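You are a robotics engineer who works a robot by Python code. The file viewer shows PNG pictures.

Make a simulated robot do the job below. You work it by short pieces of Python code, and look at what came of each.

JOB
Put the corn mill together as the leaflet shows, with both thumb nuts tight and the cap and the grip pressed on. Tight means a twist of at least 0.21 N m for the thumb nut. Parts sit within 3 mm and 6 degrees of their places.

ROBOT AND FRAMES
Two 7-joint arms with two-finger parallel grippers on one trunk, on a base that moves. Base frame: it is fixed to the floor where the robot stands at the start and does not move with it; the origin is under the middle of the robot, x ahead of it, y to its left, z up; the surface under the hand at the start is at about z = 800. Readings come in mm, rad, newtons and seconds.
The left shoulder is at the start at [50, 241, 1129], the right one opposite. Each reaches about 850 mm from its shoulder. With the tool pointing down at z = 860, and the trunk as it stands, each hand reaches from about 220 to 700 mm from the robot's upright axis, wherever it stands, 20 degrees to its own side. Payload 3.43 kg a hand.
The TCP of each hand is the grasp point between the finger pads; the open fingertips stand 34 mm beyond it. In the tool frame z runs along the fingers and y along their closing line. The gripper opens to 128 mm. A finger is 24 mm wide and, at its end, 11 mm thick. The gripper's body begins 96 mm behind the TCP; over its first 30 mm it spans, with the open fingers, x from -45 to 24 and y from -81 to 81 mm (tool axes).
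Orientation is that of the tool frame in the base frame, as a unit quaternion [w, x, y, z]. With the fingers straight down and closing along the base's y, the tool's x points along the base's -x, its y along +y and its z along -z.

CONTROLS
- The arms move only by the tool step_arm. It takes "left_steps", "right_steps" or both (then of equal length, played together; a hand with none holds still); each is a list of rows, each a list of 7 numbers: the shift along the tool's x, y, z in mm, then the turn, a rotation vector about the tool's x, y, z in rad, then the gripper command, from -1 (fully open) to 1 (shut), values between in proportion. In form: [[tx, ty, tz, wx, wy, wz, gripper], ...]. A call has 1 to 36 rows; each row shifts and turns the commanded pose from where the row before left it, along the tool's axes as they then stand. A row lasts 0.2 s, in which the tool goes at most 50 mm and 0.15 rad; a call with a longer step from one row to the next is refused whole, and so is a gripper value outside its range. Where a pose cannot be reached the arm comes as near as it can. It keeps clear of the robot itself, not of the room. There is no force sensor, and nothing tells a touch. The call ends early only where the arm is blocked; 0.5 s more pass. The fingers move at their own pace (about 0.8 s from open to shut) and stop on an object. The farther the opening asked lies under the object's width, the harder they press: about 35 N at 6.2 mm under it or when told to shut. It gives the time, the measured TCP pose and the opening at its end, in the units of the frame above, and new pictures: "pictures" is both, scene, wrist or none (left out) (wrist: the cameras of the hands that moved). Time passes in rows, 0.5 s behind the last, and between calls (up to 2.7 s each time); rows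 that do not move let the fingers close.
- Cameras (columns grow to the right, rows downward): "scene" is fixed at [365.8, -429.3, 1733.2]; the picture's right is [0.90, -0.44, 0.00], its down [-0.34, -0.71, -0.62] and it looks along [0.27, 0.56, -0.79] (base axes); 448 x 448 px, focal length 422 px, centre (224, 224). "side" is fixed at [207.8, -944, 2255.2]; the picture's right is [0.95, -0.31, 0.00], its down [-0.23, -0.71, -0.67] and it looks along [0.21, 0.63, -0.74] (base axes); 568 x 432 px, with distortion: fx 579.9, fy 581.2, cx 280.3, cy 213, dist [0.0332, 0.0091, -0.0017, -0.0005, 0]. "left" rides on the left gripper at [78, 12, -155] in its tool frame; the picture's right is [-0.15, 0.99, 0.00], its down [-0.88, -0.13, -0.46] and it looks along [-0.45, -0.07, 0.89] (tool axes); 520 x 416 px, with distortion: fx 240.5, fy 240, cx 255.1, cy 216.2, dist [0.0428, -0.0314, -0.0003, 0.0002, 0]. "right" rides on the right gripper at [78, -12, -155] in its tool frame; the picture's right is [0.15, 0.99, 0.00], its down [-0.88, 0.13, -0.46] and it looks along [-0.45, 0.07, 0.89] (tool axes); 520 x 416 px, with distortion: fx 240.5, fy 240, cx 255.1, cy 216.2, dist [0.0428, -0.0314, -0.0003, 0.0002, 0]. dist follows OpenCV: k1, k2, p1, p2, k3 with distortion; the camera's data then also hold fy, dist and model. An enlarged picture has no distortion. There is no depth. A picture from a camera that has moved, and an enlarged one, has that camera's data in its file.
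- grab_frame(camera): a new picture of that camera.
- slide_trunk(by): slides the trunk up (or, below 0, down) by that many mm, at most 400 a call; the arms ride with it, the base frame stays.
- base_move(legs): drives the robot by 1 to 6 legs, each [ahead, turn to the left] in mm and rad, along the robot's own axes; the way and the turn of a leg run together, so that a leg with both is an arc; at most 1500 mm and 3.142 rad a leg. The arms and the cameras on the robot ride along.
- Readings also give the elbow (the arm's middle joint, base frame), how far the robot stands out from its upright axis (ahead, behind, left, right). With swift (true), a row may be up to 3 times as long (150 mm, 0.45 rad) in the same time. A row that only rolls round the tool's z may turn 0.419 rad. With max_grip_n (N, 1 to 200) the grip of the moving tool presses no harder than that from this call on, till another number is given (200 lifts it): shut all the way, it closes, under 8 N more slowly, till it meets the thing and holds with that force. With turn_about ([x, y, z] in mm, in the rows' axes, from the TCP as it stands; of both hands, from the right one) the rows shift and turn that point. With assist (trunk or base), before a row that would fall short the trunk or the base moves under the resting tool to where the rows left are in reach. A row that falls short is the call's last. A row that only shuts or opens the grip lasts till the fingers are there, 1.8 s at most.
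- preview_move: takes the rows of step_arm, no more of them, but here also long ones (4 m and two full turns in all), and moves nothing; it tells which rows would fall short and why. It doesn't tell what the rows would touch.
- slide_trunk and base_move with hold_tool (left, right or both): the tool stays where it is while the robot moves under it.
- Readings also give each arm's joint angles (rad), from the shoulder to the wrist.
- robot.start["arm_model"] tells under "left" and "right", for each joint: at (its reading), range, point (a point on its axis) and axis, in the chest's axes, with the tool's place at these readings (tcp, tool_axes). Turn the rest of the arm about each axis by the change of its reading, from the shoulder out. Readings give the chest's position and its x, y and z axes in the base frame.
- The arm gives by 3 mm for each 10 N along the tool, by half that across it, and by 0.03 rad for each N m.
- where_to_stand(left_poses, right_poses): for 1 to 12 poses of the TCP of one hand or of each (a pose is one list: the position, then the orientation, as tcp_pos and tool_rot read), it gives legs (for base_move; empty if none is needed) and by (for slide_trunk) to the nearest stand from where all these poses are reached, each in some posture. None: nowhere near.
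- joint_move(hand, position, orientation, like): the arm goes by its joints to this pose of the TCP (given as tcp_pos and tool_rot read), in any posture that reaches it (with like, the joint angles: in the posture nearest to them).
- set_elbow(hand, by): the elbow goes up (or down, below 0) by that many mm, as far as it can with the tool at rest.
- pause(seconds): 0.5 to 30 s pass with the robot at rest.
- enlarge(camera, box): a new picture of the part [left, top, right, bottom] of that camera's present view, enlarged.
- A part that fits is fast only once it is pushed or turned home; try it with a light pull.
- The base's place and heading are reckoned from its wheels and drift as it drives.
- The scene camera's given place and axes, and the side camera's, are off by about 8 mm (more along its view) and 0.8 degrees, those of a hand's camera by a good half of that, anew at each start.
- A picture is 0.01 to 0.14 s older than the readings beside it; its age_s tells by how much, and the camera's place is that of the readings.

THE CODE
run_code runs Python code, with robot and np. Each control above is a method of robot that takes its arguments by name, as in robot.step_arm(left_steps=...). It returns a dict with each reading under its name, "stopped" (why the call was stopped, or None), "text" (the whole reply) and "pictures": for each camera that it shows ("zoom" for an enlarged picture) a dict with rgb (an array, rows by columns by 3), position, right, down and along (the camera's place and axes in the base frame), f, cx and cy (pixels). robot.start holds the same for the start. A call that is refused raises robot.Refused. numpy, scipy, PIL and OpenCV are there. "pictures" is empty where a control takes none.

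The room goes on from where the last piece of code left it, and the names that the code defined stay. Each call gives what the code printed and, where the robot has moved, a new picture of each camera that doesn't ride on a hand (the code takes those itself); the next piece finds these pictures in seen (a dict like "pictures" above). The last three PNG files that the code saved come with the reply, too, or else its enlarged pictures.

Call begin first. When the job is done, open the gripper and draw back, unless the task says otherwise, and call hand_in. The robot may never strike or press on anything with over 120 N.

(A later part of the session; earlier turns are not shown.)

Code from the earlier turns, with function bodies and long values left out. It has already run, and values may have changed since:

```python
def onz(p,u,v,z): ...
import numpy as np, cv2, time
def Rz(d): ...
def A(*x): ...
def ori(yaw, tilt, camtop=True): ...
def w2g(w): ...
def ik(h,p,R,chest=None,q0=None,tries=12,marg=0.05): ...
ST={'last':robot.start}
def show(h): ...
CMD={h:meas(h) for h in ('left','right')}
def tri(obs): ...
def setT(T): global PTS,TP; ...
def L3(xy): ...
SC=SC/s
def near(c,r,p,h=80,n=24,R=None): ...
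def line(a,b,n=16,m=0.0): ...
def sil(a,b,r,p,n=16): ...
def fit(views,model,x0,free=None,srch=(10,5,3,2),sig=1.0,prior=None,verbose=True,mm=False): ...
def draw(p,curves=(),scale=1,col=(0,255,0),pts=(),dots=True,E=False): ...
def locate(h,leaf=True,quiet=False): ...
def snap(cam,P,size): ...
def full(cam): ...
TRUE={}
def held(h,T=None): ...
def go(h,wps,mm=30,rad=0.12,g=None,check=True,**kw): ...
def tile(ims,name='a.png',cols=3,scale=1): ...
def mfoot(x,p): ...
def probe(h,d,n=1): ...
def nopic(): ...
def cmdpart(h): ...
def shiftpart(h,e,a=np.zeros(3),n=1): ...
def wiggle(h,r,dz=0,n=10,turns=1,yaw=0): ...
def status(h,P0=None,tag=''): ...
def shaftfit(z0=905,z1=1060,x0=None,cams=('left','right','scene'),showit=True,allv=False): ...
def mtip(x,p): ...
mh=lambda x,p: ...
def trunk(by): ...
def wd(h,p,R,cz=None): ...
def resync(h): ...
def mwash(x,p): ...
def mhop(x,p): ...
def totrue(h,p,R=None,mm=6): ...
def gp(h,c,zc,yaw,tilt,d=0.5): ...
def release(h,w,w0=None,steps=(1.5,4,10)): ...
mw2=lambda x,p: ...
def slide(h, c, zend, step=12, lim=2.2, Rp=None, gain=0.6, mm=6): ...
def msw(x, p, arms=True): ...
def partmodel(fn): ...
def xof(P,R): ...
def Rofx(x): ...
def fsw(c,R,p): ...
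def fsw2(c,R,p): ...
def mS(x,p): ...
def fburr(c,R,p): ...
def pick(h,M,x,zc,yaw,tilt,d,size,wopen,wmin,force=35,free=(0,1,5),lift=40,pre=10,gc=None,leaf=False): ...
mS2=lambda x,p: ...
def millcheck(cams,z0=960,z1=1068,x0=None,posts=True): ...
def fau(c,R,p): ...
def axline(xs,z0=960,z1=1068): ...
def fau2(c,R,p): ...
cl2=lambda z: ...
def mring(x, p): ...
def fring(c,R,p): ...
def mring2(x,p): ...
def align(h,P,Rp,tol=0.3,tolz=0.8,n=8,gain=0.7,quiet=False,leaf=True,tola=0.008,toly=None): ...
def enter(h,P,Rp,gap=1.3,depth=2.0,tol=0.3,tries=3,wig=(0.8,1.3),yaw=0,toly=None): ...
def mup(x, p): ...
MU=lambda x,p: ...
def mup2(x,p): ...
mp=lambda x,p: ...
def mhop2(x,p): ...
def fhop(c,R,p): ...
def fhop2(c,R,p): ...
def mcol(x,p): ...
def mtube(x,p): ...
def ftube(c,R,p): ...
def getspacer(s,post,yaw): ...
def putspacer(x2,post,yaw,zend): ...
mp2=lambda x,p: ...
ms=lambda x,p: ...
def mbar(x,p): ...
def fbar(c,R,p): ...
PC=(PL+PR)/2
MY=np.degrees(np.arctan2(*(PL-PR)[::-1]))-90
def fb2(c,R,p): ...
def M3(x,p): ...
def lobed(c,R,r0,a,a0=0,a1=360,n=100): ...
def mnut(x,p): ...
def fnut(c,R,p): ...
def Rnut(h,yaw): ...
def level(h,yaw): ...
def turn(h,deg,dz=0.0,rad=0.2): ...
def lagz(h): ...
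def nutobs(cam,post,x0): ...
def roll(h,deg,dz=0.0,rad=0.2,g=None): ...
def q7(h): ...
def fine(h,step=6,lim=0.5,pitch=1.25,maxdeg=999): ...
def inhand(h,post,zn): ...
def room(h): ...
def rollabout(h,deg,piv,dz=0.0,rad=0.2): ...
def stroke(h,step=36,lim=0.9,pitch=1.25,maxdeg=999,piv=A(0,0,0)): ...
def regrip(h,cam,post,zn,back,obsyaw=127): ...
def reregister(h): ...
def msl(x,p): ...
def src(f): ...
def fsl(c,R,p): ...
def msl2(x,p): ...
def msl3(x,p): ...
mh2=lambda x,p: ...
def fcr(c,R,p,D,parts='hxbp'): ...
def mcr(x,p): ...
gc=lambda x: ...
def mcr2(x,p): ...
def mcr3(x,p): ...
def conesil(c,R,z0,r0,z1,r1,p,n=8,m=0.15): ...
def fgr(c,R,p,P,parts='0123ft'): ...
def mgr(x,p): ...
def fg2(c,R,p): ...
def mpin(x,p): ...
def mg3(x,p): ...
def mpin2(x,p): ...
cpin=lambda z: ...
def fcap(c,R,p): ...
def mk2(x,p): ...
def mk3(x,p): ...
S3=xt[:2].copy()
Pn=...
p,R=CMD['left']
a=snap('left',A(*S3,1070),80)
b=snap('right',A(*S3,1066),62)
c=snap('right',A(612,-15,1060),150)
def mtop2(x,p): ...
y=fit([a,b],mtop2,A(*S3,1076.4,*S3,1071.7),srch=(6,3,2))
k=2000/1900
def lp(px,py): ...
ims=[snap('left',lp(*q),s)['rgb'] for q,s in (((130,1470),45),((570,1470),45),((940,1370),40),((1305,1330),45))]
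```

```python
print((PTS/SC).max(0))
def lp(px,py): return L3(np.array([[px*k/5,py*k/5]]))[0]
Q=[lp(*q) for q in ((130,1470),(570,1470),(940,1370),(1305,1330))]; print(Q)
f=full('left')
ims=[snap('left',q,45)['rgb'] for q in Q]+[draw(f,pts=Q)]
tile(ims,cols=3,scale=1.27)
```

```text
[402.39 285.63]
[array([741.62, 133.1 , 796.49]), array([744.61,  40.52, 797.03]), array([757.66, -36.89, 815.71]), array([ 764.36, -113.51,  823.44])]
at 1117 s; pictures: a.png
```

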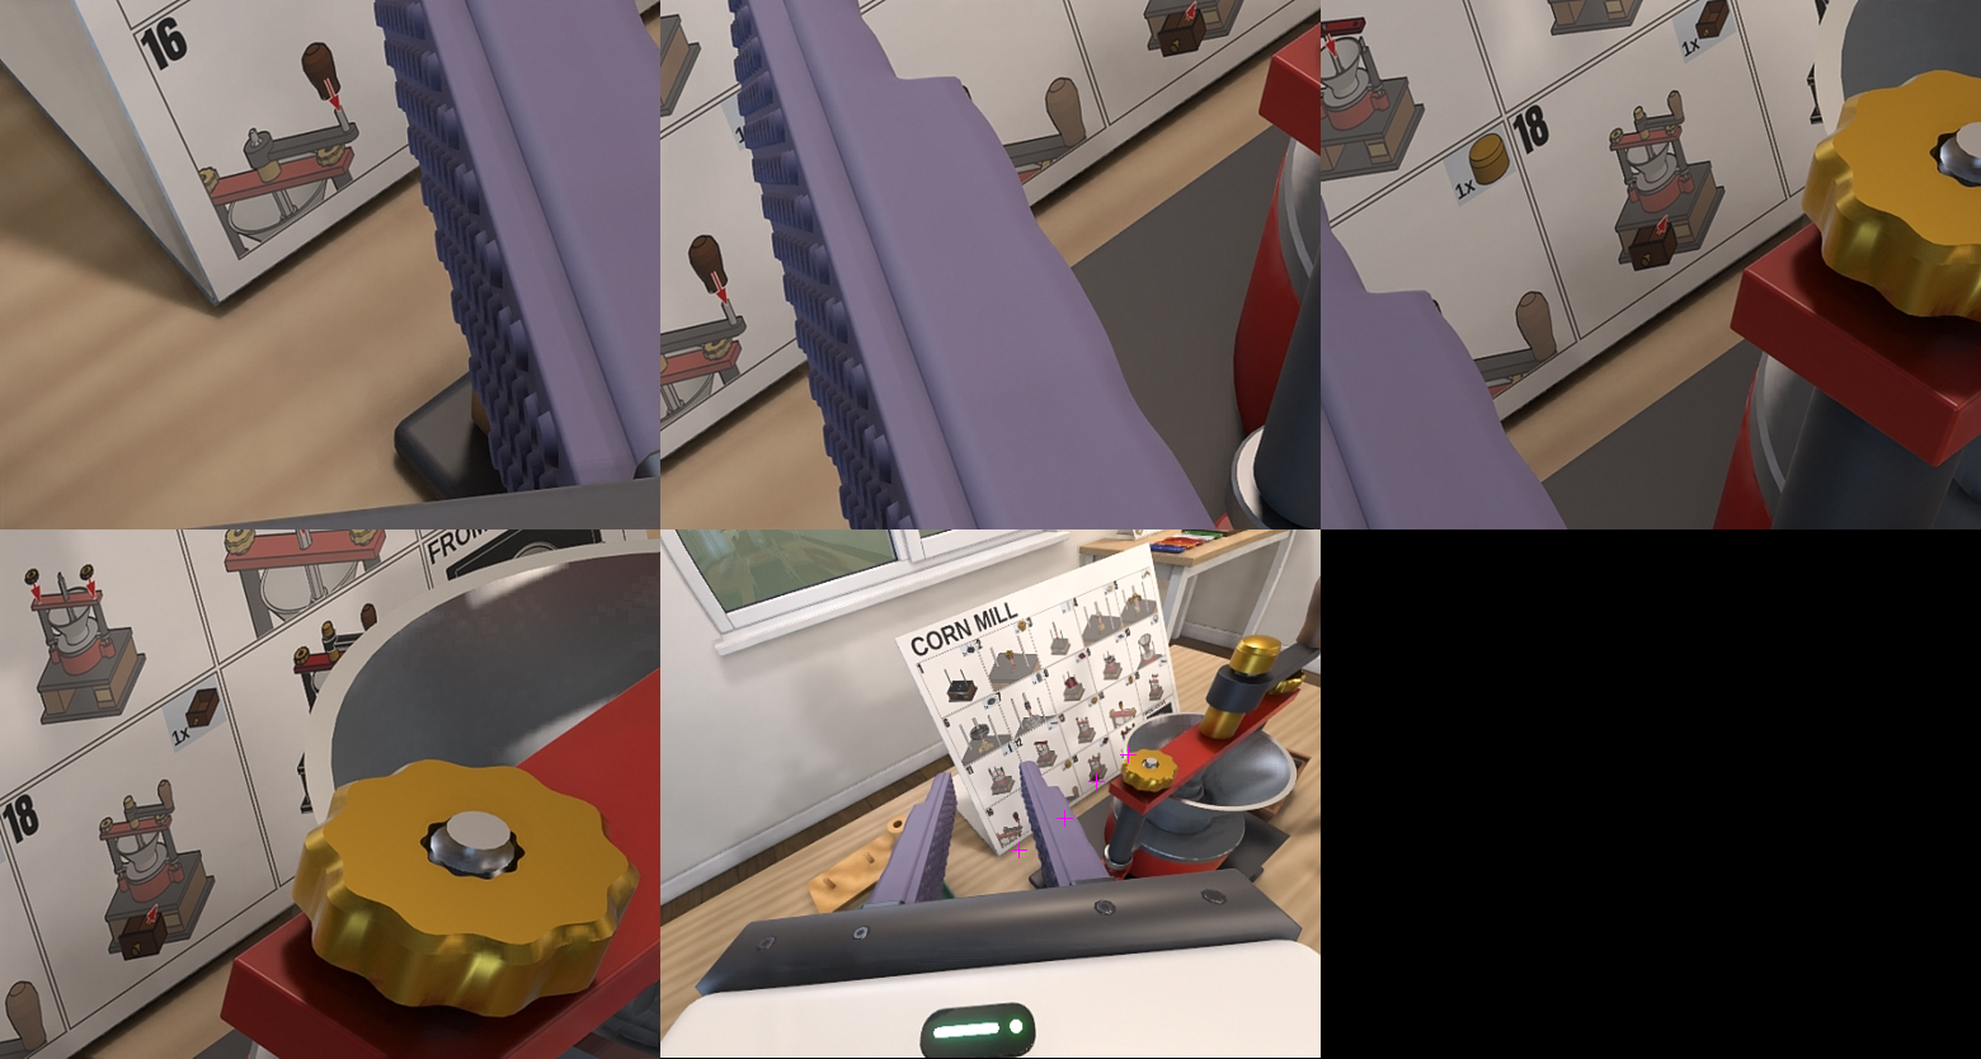

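```python
go('right',[(A(570,-230,1010),ori(45,65)),(A(640,-215,930),ori(15,55))],mm=25,g=w2g(110)); locate('right'); show('right')
D0=A(618,-185,830)
def lp(px,py): return L3(np.array([[px*k/5,py*k/5-22]]))[0]
ims=[snap('right',lp(*q),40)['rgb'] for q in ((570,1470),(940,1400),(1305,1380),(1670,1430))]
DV=[snap('right',D0,170),full('right')]
tile(ims+[q['rgb'] for q in DV],cols=3,scale=1.27)
```

```text
right leaf n 72 med 0.07 true-read [0.71 0.59 1.29] [-0.03 -0.08 -0.09]
right p [ 640.5 -216.1  928.1] yaw/tilt/roll [15.  55.2 -0.2] w 109.8 q [ 1.25  1.29 -1.47  2.17 -2.54  0.74  1.01] elb [ 248. -481. 1102.] chestz 1134.1 stop None
at 1120 s; pictures: scene, side, a.png
```

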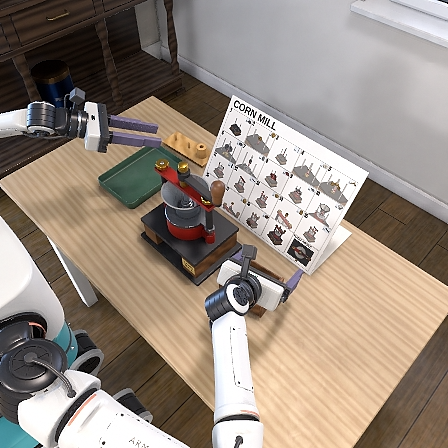

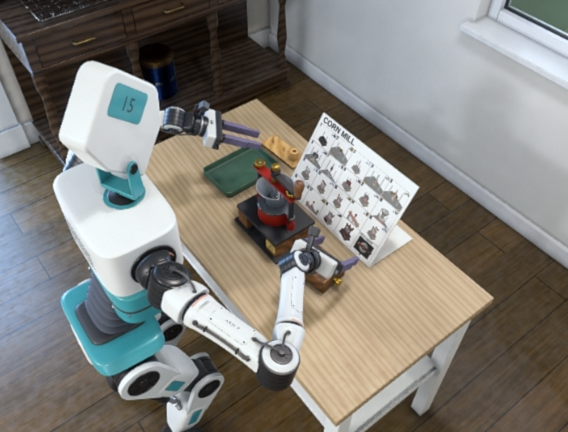

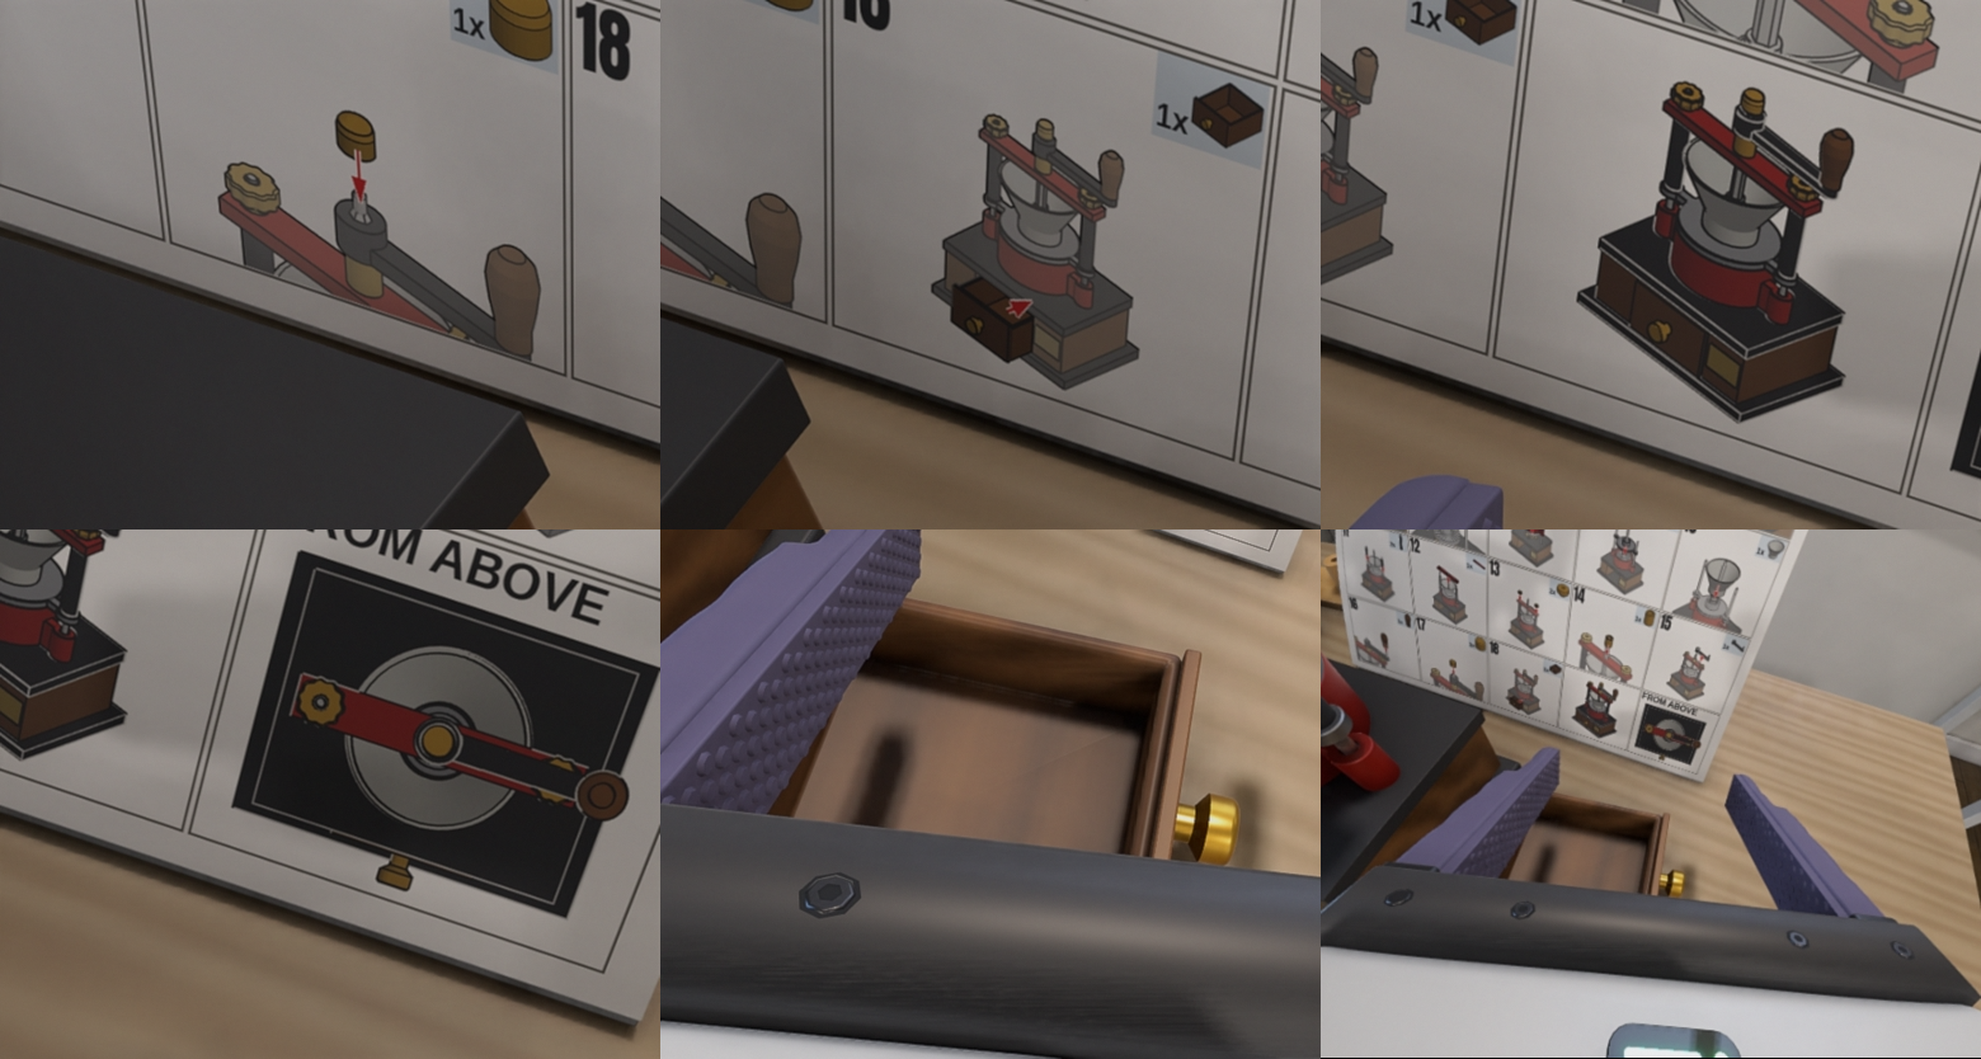

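```python
go('right',[(A(575,-195,945),ori(15,38))],mm=20); locate('right'); DV=[snap('right',D0,150)]
go('right',[(A(610,-270,930),ori(80,50))],mm=20); locate('right'); DV+=[snap('right',D0-A(0,15,0),140)]
go('left',[(A(520,230,1030),ori(-65,62)),(A(480,130,930),ori(-62,62))],mm=25); locate('left')
O0=A(540,35,842); OV=[snap('left',O0,150),full('left')]
tile([q['rgb'] for q in DV+OV],cols=2,scale=1.8); show('left'); show('right')
```

```text
right leaf n 47 med 0.07 true-read [ 0.77  0.26 -0.48] [ 0.01 -0.07 -0.03]
right leaf n 109 med 0.05 true-read [ 0.32 -0.44 -0.08] [-0.04 -0.08 -0.3 ]
left leaf n 31 med 0.10 true-read [-0.03  1.67 -0.58] [-0.06  0.06 -0.16]
left p [480.2 132.2 930.1] yaw/tilt/roll [-62.1  61.9   0.1] w 44.5 q [ 0.58  1.22 -0.92  2.43 -2.02  0.53  0.04] elb [ 231.  578. 1039.] chestz 1134.4 stop None
right p [ 610.7 -269.4  930.3] yaw/tilt/roll [80.2 50.1  0.1] w 109.8 q [ 1.3   1.18 -1.36  1.34 -0.8   1.29 -1.42] elb [ 282. -469. 1101.] chestz 1134.4 stop None
at 1128 s; pictures: scene, side, a.png
```

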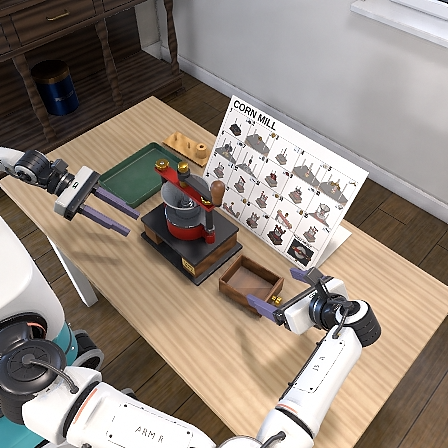

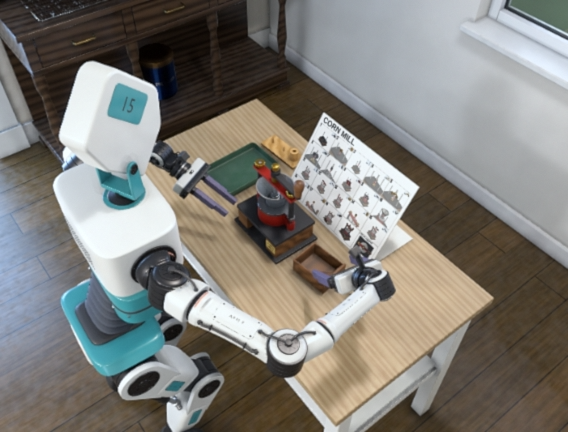

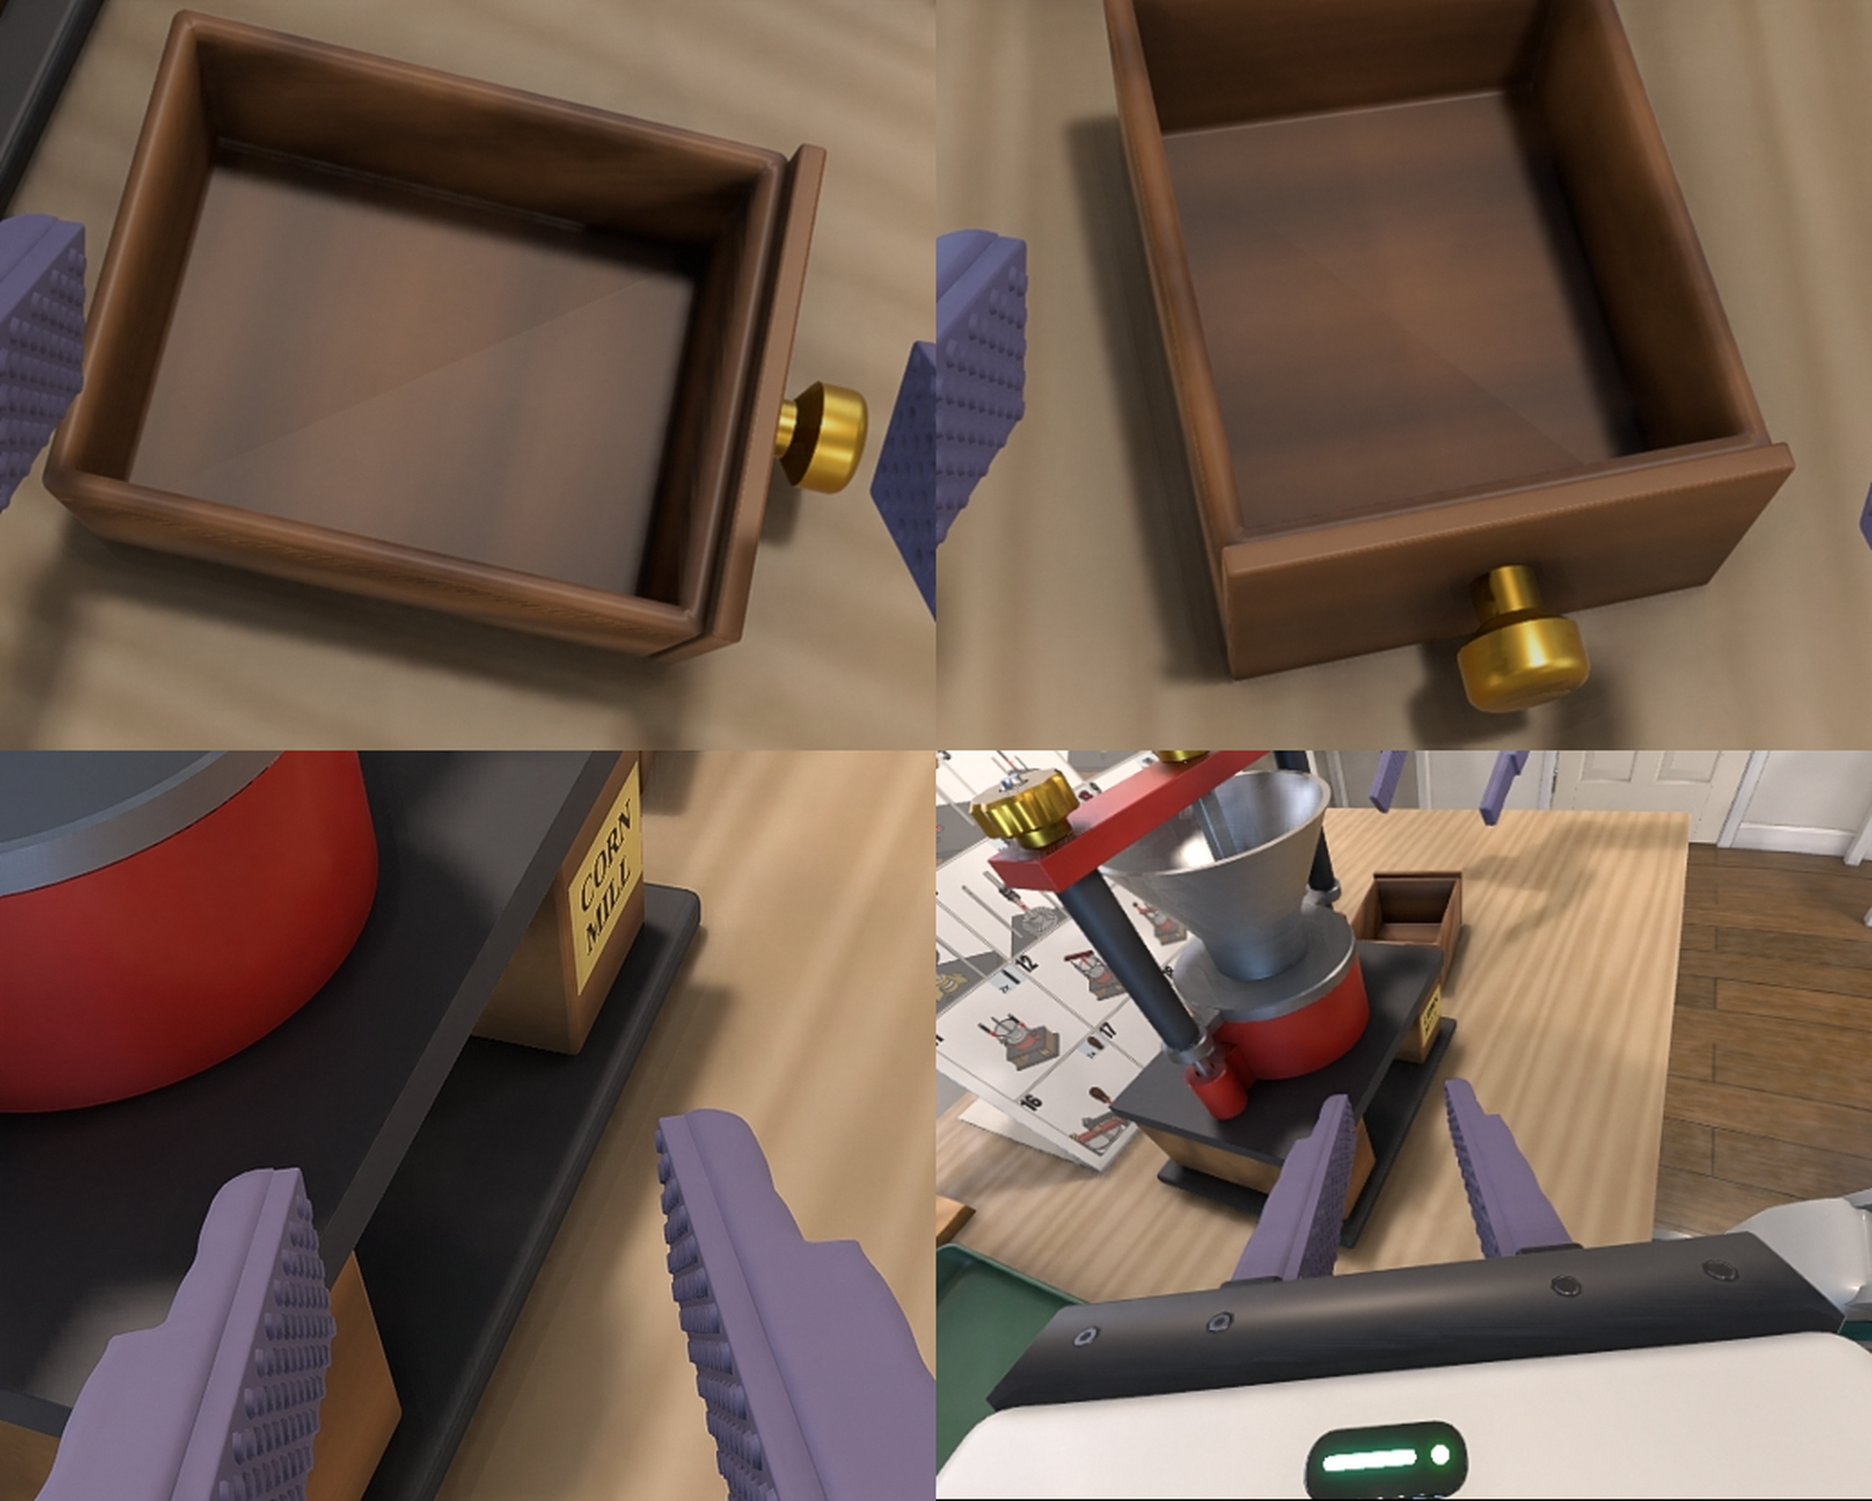

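```python
s=1.8
def T(*o): return tri([(v,u/s,w/s) for v,u,w in o])
print('plate top +u',T((DV[0],826,150),(DV[1],858,465)))
print('plate top -u',T((DV[0],741,641),(DV[1],289,578)))
print('plate bot -u',T((DV[0],668,662),(DV[1],296,680)), onz(DV[1],771/s,583/s,800.7))
for z in (850,855,860): print('back',z,onz(DV[0],178/s,10/s,z),onz(DV[0],45/s,480/s,z))
go('right',[(A(520,-190,950),ori(75,55)),(A(485,-60,910),ori(62,60))],mm=25,g=w2g(110)); locate('right'); show('right')
go('left',[(A(475,140,910),ori(-62,65))],mm=20,g=w2g(110)); locate('left')
OV=[snap('left',O0,150),snap('right',O0,150)]
tile([q['rgb'] for q in OV],cols=2,scale=1.8)
```

```text
plate top +u (array([ 678.96, -232.25,  857.15]), array([0.05, 0.05]))
plate top -u (array([ 584.16, -248.5 ,  856.57]), array([0.36, 0.36]))
plate bot -u (array([ 584.29, -247.66,  799.09]), array([0.34, 0.34])) [ 679.23 -232.43  800.7 ]
back 850 [ 658.3  -107.25  850.  ] [ 565.32 -122.77  850.  ]
back 855 [ 656.   -108.88  855.  ] [ 564.81 -124.11  855.  ]
back 860 [ 653.71 -110.51  860.  ] [ 564.29 -125.44  860.  ]
right leaf n 26 med 0.09 true-read [ 0.92  0.43 -0.41] [-0.1  -0.03 -0.06]
right p [484.9 -59.1 911.2] yaw/tilt/roll [62.2 60.4  0.1] w 109.8 q [ 1.11  1.34 -1.54  2.37 -1.9   0.31 -0.05] elb [ 228. -488. 1095.] chestz 1138.5 stop None
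left leaf n 31 med 0.09 true-read [-0.43  1.51  0.12] [-0.14  0.07 -0.13]
at 1133 s; pictures: scene, side, a.png
```

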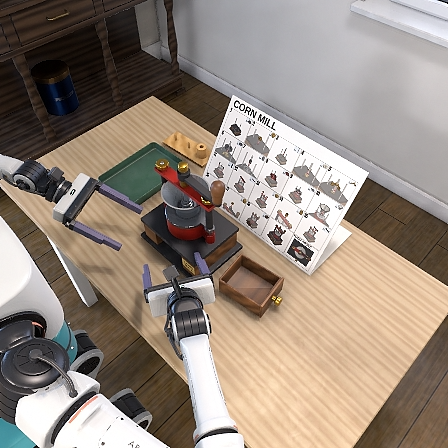

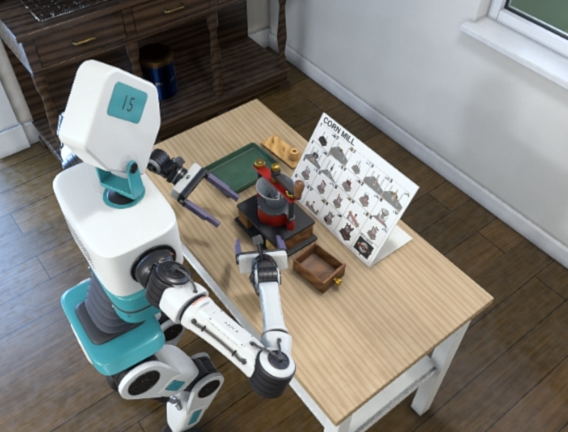

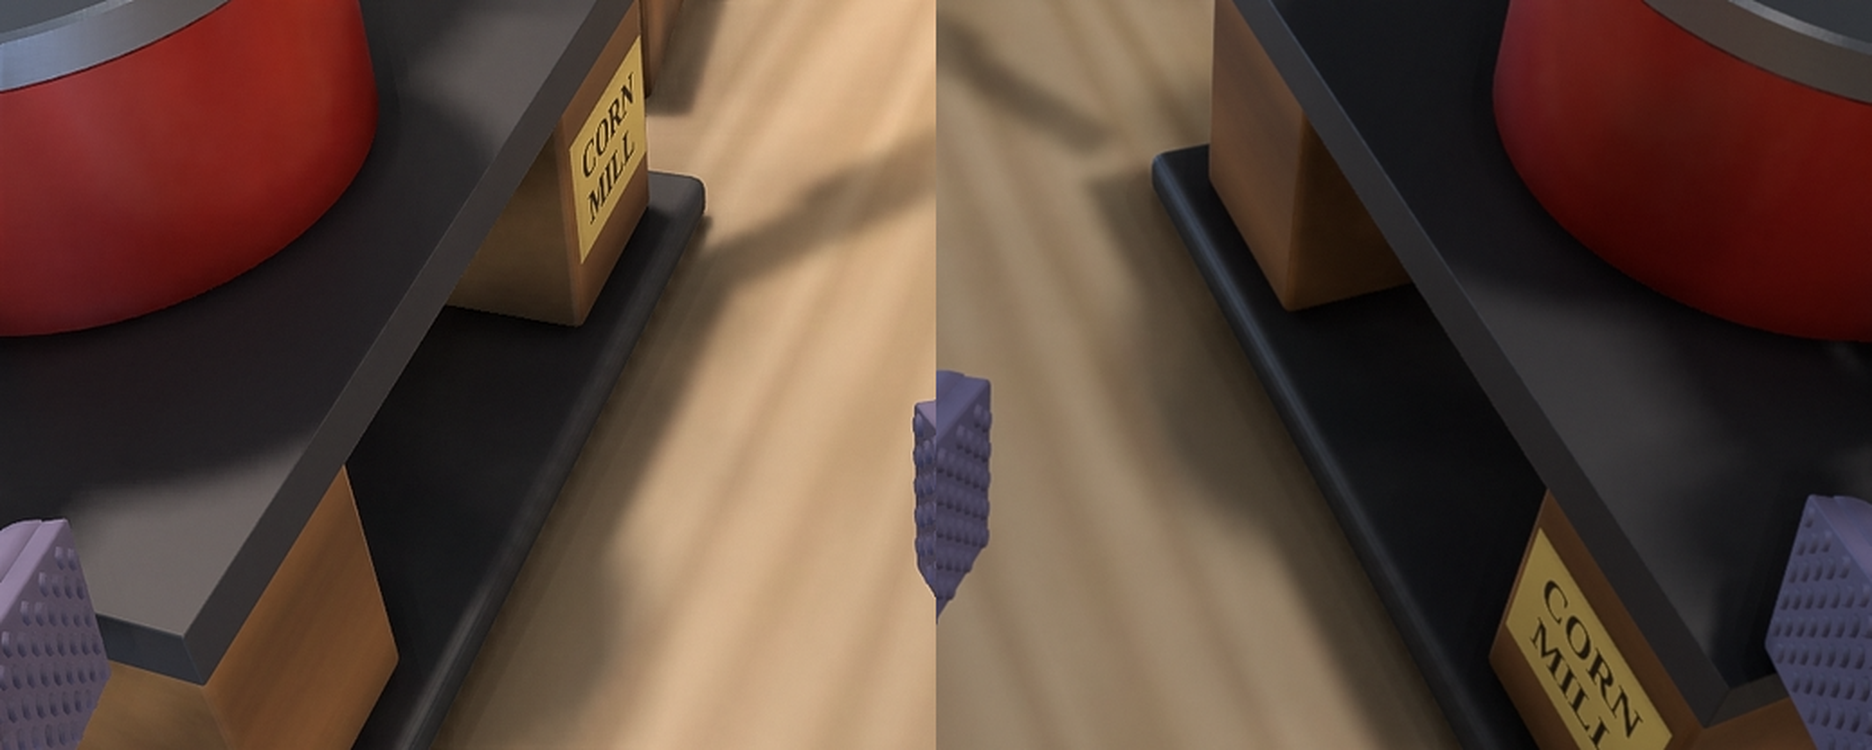

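```python
RM=Rz(MY); Cm=A(*PC[:2],0)
for nm,a_,b_ in (('RB',(580,325),(554,660)),('RT',(556,130),(612,490)),('LB',(398,658),(355,310)),('LT',(346,465),(366,108))):
    P,e=T((OV[0],*a_),(OV[1],*b_)); print(nm,P,e,RM.T@(P-Cm))
# drawer frame: origin = centre of the front plate's outer face at the bottom, x into the drawer (away from the knob)
def fdr(c,R,p,D,parts):
    Wp,Hp,tp,Wb,Hb,Lb,zk,xk_,rk=D; P=lambda *v:c+R@A(*v); o=[]
    d=R.T@(p['position']-c)
    if 'P' in parts:
        o+=[line(P(0,-Wp/2,Hp),P(0,Wp/2,Hp),16,0.08)]
    if 'B' in parts:
        o+=[line(P(0,-Wp/2,0),P(0,-14,0),8,0.1),line(P(0,18,0),P(0,Wp/2,0),8,0.1)]
    if 'V' in parts: o+=[line(P(0,s*Wp/2,0),P(0,s*Wp/2,Hp),10,0.1) for s in (1,-1)]
    if 'S' in parts:
        for s in (1,-1):
            z=0.3 if s*d[1]>Wb/2 else Hb-0.4
            o+=[line(P(12,s*Wb/2,z),P(Lb-10,s*Wb/2,z),18)]
    if 'E' in parts: o+=[line(P(Lb,-Wb/2,Hb-0.4),P(Lb,Wb/2,Hb-0.4),14,0.1)]
    if 'K' in parts: o+=sil(P(-xk_+2,0,zk),P(-xk_+9,0,zk),rk,p,8)
    if 'k' in parts: o+=[line(P(-xk_,-5,zk+3),P(-xk_,5,zk+3),8)]
    return o
def mdr(x,p): return fdr(x[:3],Rz(x[3]),p,x[4:],p['parts'])
DV[0]['parts']='PSEK'; DV[1]['parts']='PBVSK'
x0=A(631.6,-240.3,800.5,99.6,96.2,56.5,5,93,53,125,28,24,11)
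tile([draw(q,mdr(x0,q)) for q in DV],cols=2,scale=1.8)
```

```text
RB [539.43 -16.43 812.88] [0.02 0.02] [-74.37 -50.79 812.88]
RT [539.85 -15.37 865.3 ] [0.16 0.16] [-73.91 -49.74 865.3 ]
LB [536.81  85.38 813.08] [0.28 0.28] [-73.85  51.05 813.08]
LT [535.4   86.17 867.95] [0.1 0.1] [-75.24  51.89 867.95]
at 1133 s; pictures: a.png
```

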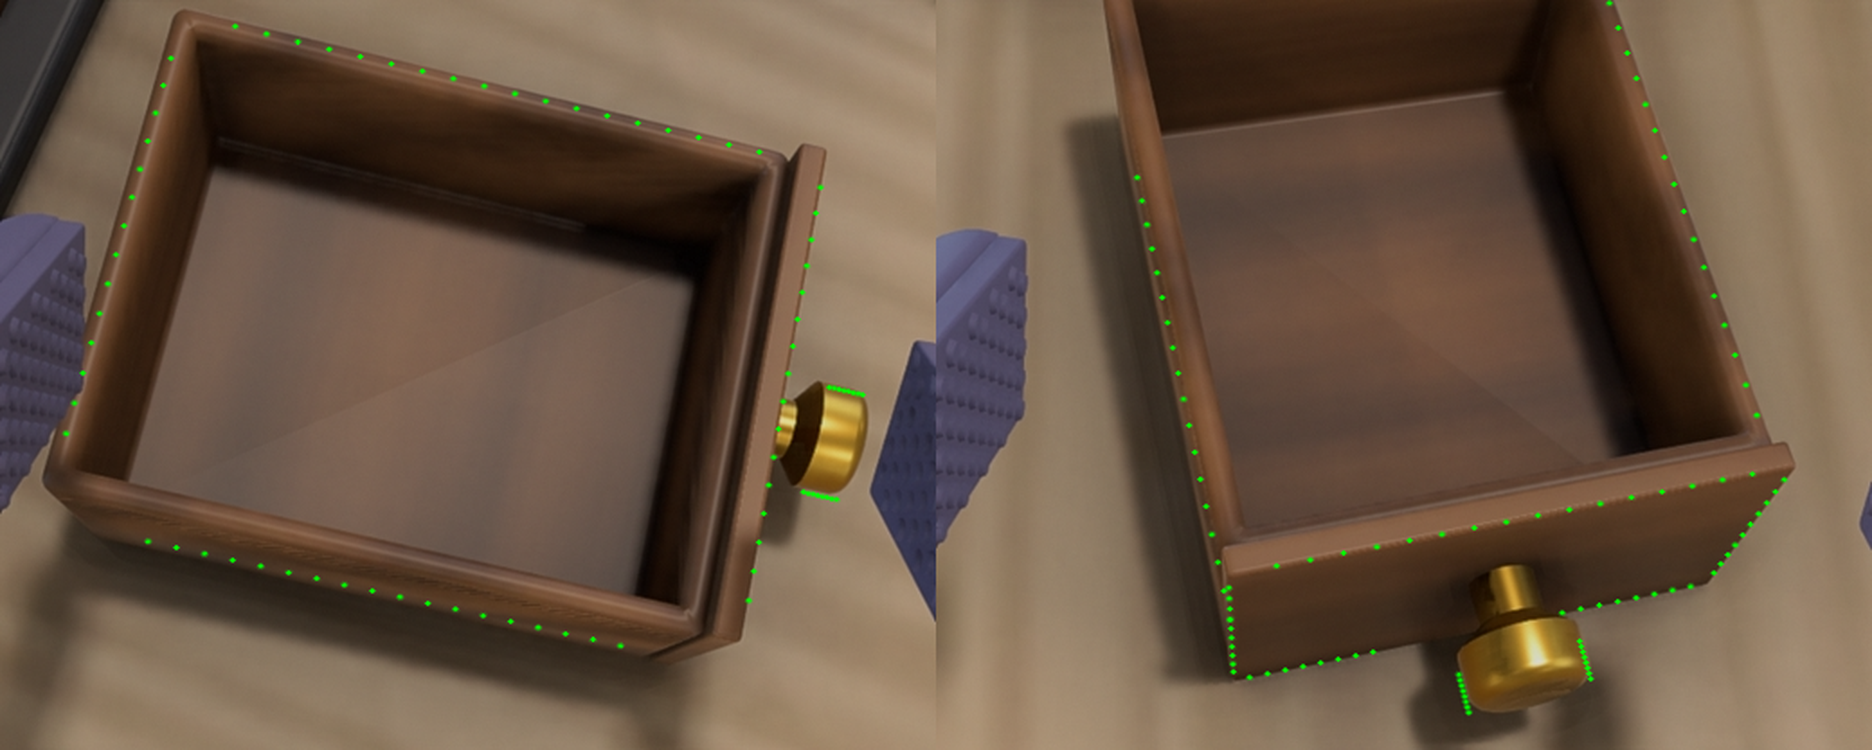

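```python
xd=fit(DV,mdr,x0,free=[0,1,3,4,5,7,8,9,10,11,12],srch=(8,5,3,2),prior=[0,0,0,0,0,0,0,0.3,0,0,0.3,1,0])
tile([draw(q,mdr(xd,q)) for q in DV],cols=2,scale=1.5)
OP=Cm+RM@A(-74.2,0.1,812.9); print(OP, robot.start.keys())
print([l for l in ST['last']['text'].split('\n') if l.startswith(('stands','chest','robot','trunk'))])
for tl in (25,30,35):
    for du in (-135,-30):
        p=OP+RM@A(du,0,52); R=ori(MY,tl); o=ik('right',p,R,tries=5)[0]; print(tl,du,wd('right',p,R)[0].round(0),round(o[0],1),o[1].round(2),round(o[2],2))
```

```text
fit [ 630.85 -240.52  800.5    99.52   97.96   56.46    5.     94.57   54.89  126.47   32.92   24.     10.67] med 0.25 inl 0.89
[538.03  34.44 812.9 ] dict_keys(['stopped', 'text', 'time', 'left_tcp_pos', 'left_tool_rot', 'left_width', 'left_joint angles', 'left_elbow', 'right_tcp_pos', 'right_tool_rot', 'right_width', 'right_joint angles', 'right_elbow', 'trunk travel left (down, up)', 'robot x, y, heading', 'stands out', 'chest position', 'chest axes', 'pictures', 'arm_model'])
['trunk travel left (down, up): [-305.0, 96.0]', 'robot x, y, heading: [80.6, 81.0, 0.304]', 'stands out: [459.0, 280.0, 598.0, 599.0]', 'chest position: [80.3, 81.2, 1138.5]', 'chest axes: [[0.9539, 0.3002, 0.0], [-0.3002, 0.9539, 0.0], [0.0, 0.0, 1.0]]']
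25 -135 272.0 0.0 [ 1.46  0.19 -1.74  2.35 -2.16  1.75  2.11] 0.16
25 -30 344.0 0.0 [ 1.46  0.31 -1.68  2.08 -2.16  1.58  1.75] 0.43
30 -135 264.0 0.0 [ 1.49  0.14 -1.82  2.38 -2.23  1.77  2.21] 0.13
30 -30 332.0 0.0 [ 1.41  0.3  -1.67  2.12 -2.3   1.64  1.79] 0.36
35 -135 258.0 0.0 [ 1.52  0.08 -1.89  2.4  -2.3   1.81  2.3 ] 0.11
35 -30 322.0 0.0 [ 1.41  0.29 -1.73  2.16 -2.4   1.67  1.85] 0.34
at 1133 s; pictures: a.png
```

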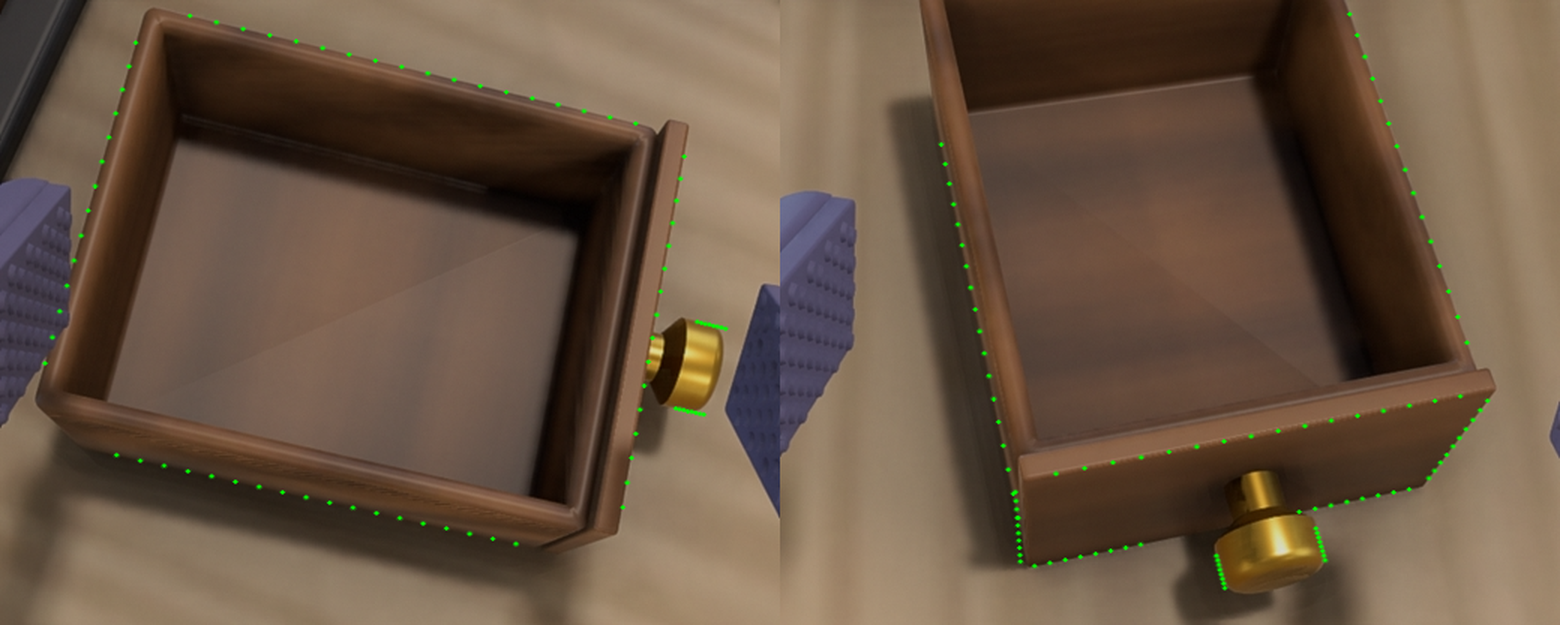

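```python
go('left',[(A(475,225,930),ori(-75,65))],mm=20)
DD=xd[4:].copy()
MD=partmodel(lambda c,R,p:fdr(c,R,p,DD,'PE')+[line(c+R@A(30,s*DD[3]/2,DD[4]-0.4),c+R@A(118,s*DD[3]/2,DD[4]-0.4),18) for s in (1,-1)])
x0=A(*xd[:3],0,0,xd[3]); gcd=lambda x:x[:2]+2.5*A(np.cos(np.radians(xd[3])),np.sin(np.radians(xd[3])))
p,R=gp('right',gcd(x0),811.5,xd[3],30,0); print(p,wd('right',p,R)[0])
go('right',[(A(490,-170,960),ori(75,50)),(p+A(0,-15,85),R),(p+A(0,-10,58),R)],mm=22,g=w2g(118)); show('right')
locate('right'); a=snap('right',x0[:3]+A(-10,55,40),170); x1=fit([a],MD,x0,free=[0,1,5]); tile([draw(a,MD(x1,a)),full('right')['rgb']],cols=2,scale=1.6)
```

```text
[ 632.22 -244.46  846.94] 537.5041657824914
right p [ 634.9 -253.9  905.7] yaw/tilt/roll [99.8 30.   0.1] w 117.9 q [ 1.48  0.9  -1.49  1.14 -1.1   1.53 -1.52] elb [ 354. -421. 1114.] chestz 1130.3 stop None
right leaf n 27 med 0.07 true-read [0.4  0.04 1.3 ] [0.09 0.06 0.02]
fit [ 631.75 -240.04  800.5     0.      0.     99.64] med 0.38 inl 0.87
at 1139 s; pictures: scene, side, a.png
```

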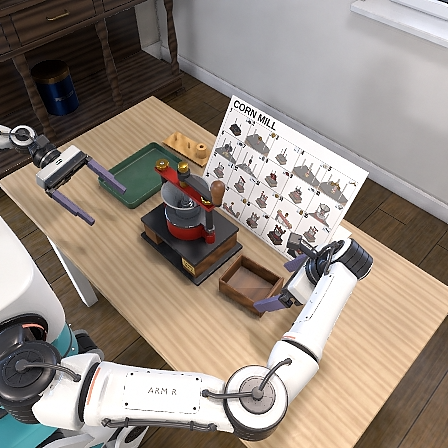

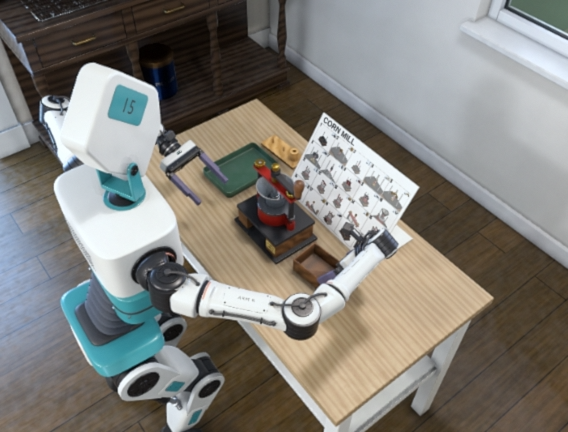

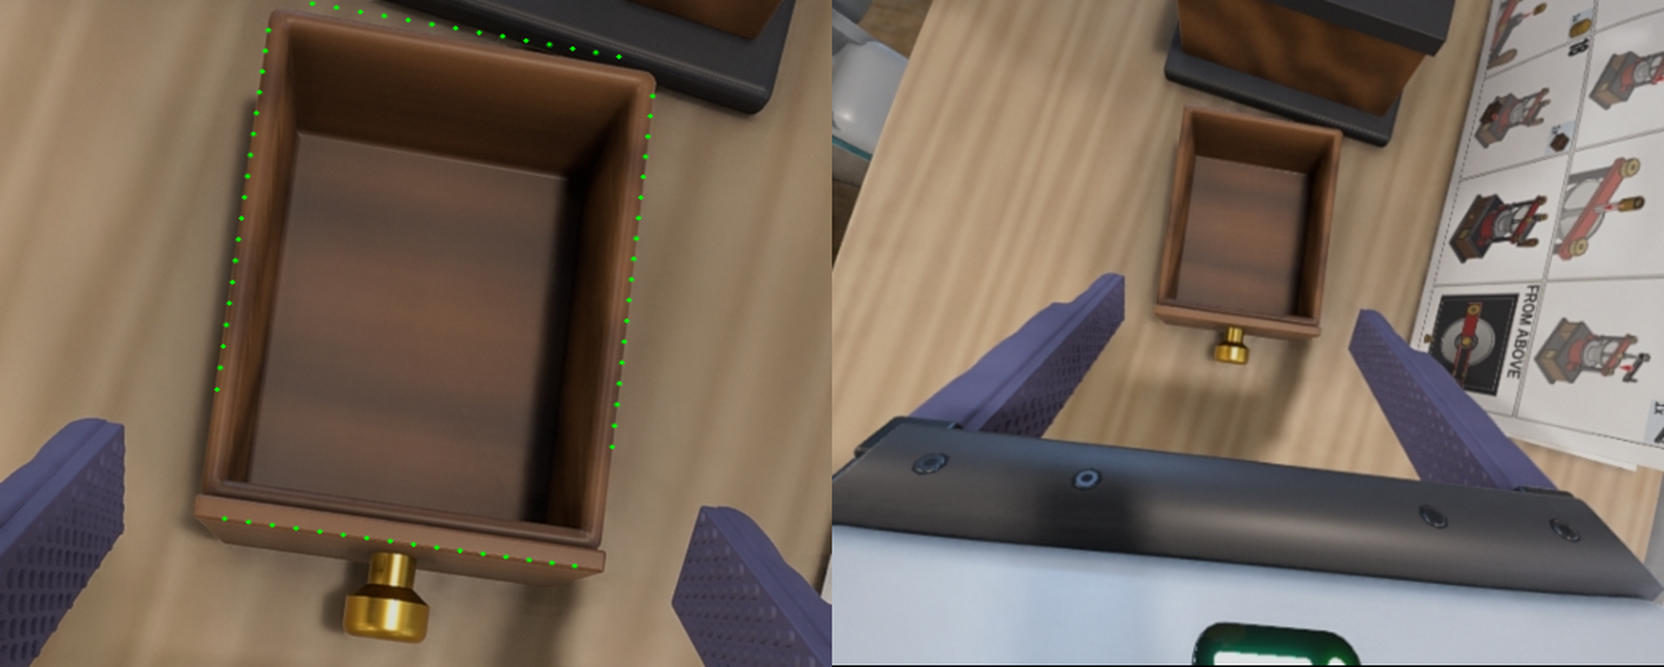

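```python
a['parts']='PEK'; DV3=DV+[a]
def mdr2(x,p):
    o=mdr(x,p)
    if p is DV3[2]: o+=[line(x[:3]+Rz(x[3])@A(30,s*x[7]/2,x[8]-0.4),x[:3]+Rz(x[3])@A(115,s*x[7]/2,x[8]-0.4),18) for s in (1,-1)]
    return o
xx=xd.copy(); xx[9]=125; xx[8]=53.5
xd=fit(DV3,mdr2,xx,free=[0,1,3,4,5,7,8,9,10,11,12],srch=(8,5,3,2),prior=[0,0,0,0,0,0,0,0.3,0,0,0.3,1,0]); DD=xd[4:].copy()
im0=[draw(q,mdr2(xd,q)) for q in DV3]
x0=A(*xd[:3],0,0,xd[3]); mid=lambda x:x[:3]+Rofx(x)@A(55,0,45)
p,R=gp('right',gcd(x0),811.5,xd[3],30,0)
totrue('right',p+A(0,0,15),R,mm=12); locate('right',quiet=True); totrue('right',p,R,mm=6); locate('right',quiet=True); print(TRUE['right'][0]-p)
a=snap('right',mid(x0),175); x1=fit([a],MD,x0,free=[0,1,5],srch=(8,4,2)); tile(im0+[draw(a,MD(x1,a))],cols=2,scale=1.4)
```

```text
fit [ 631.69 -240.29  800.5    99.44   96.46   56.45    5.     96.72   50.72  127.33   29.59   24.     10.9 ] med 0.36 inl 0.91
[-0.27 -0.72  0.9 ]
fit [ 631.47 -240.04  800.5     0.      0.     99.47] med 0.24 inl 0.81
at 1142 s; pictures: scene, side, a.png
```

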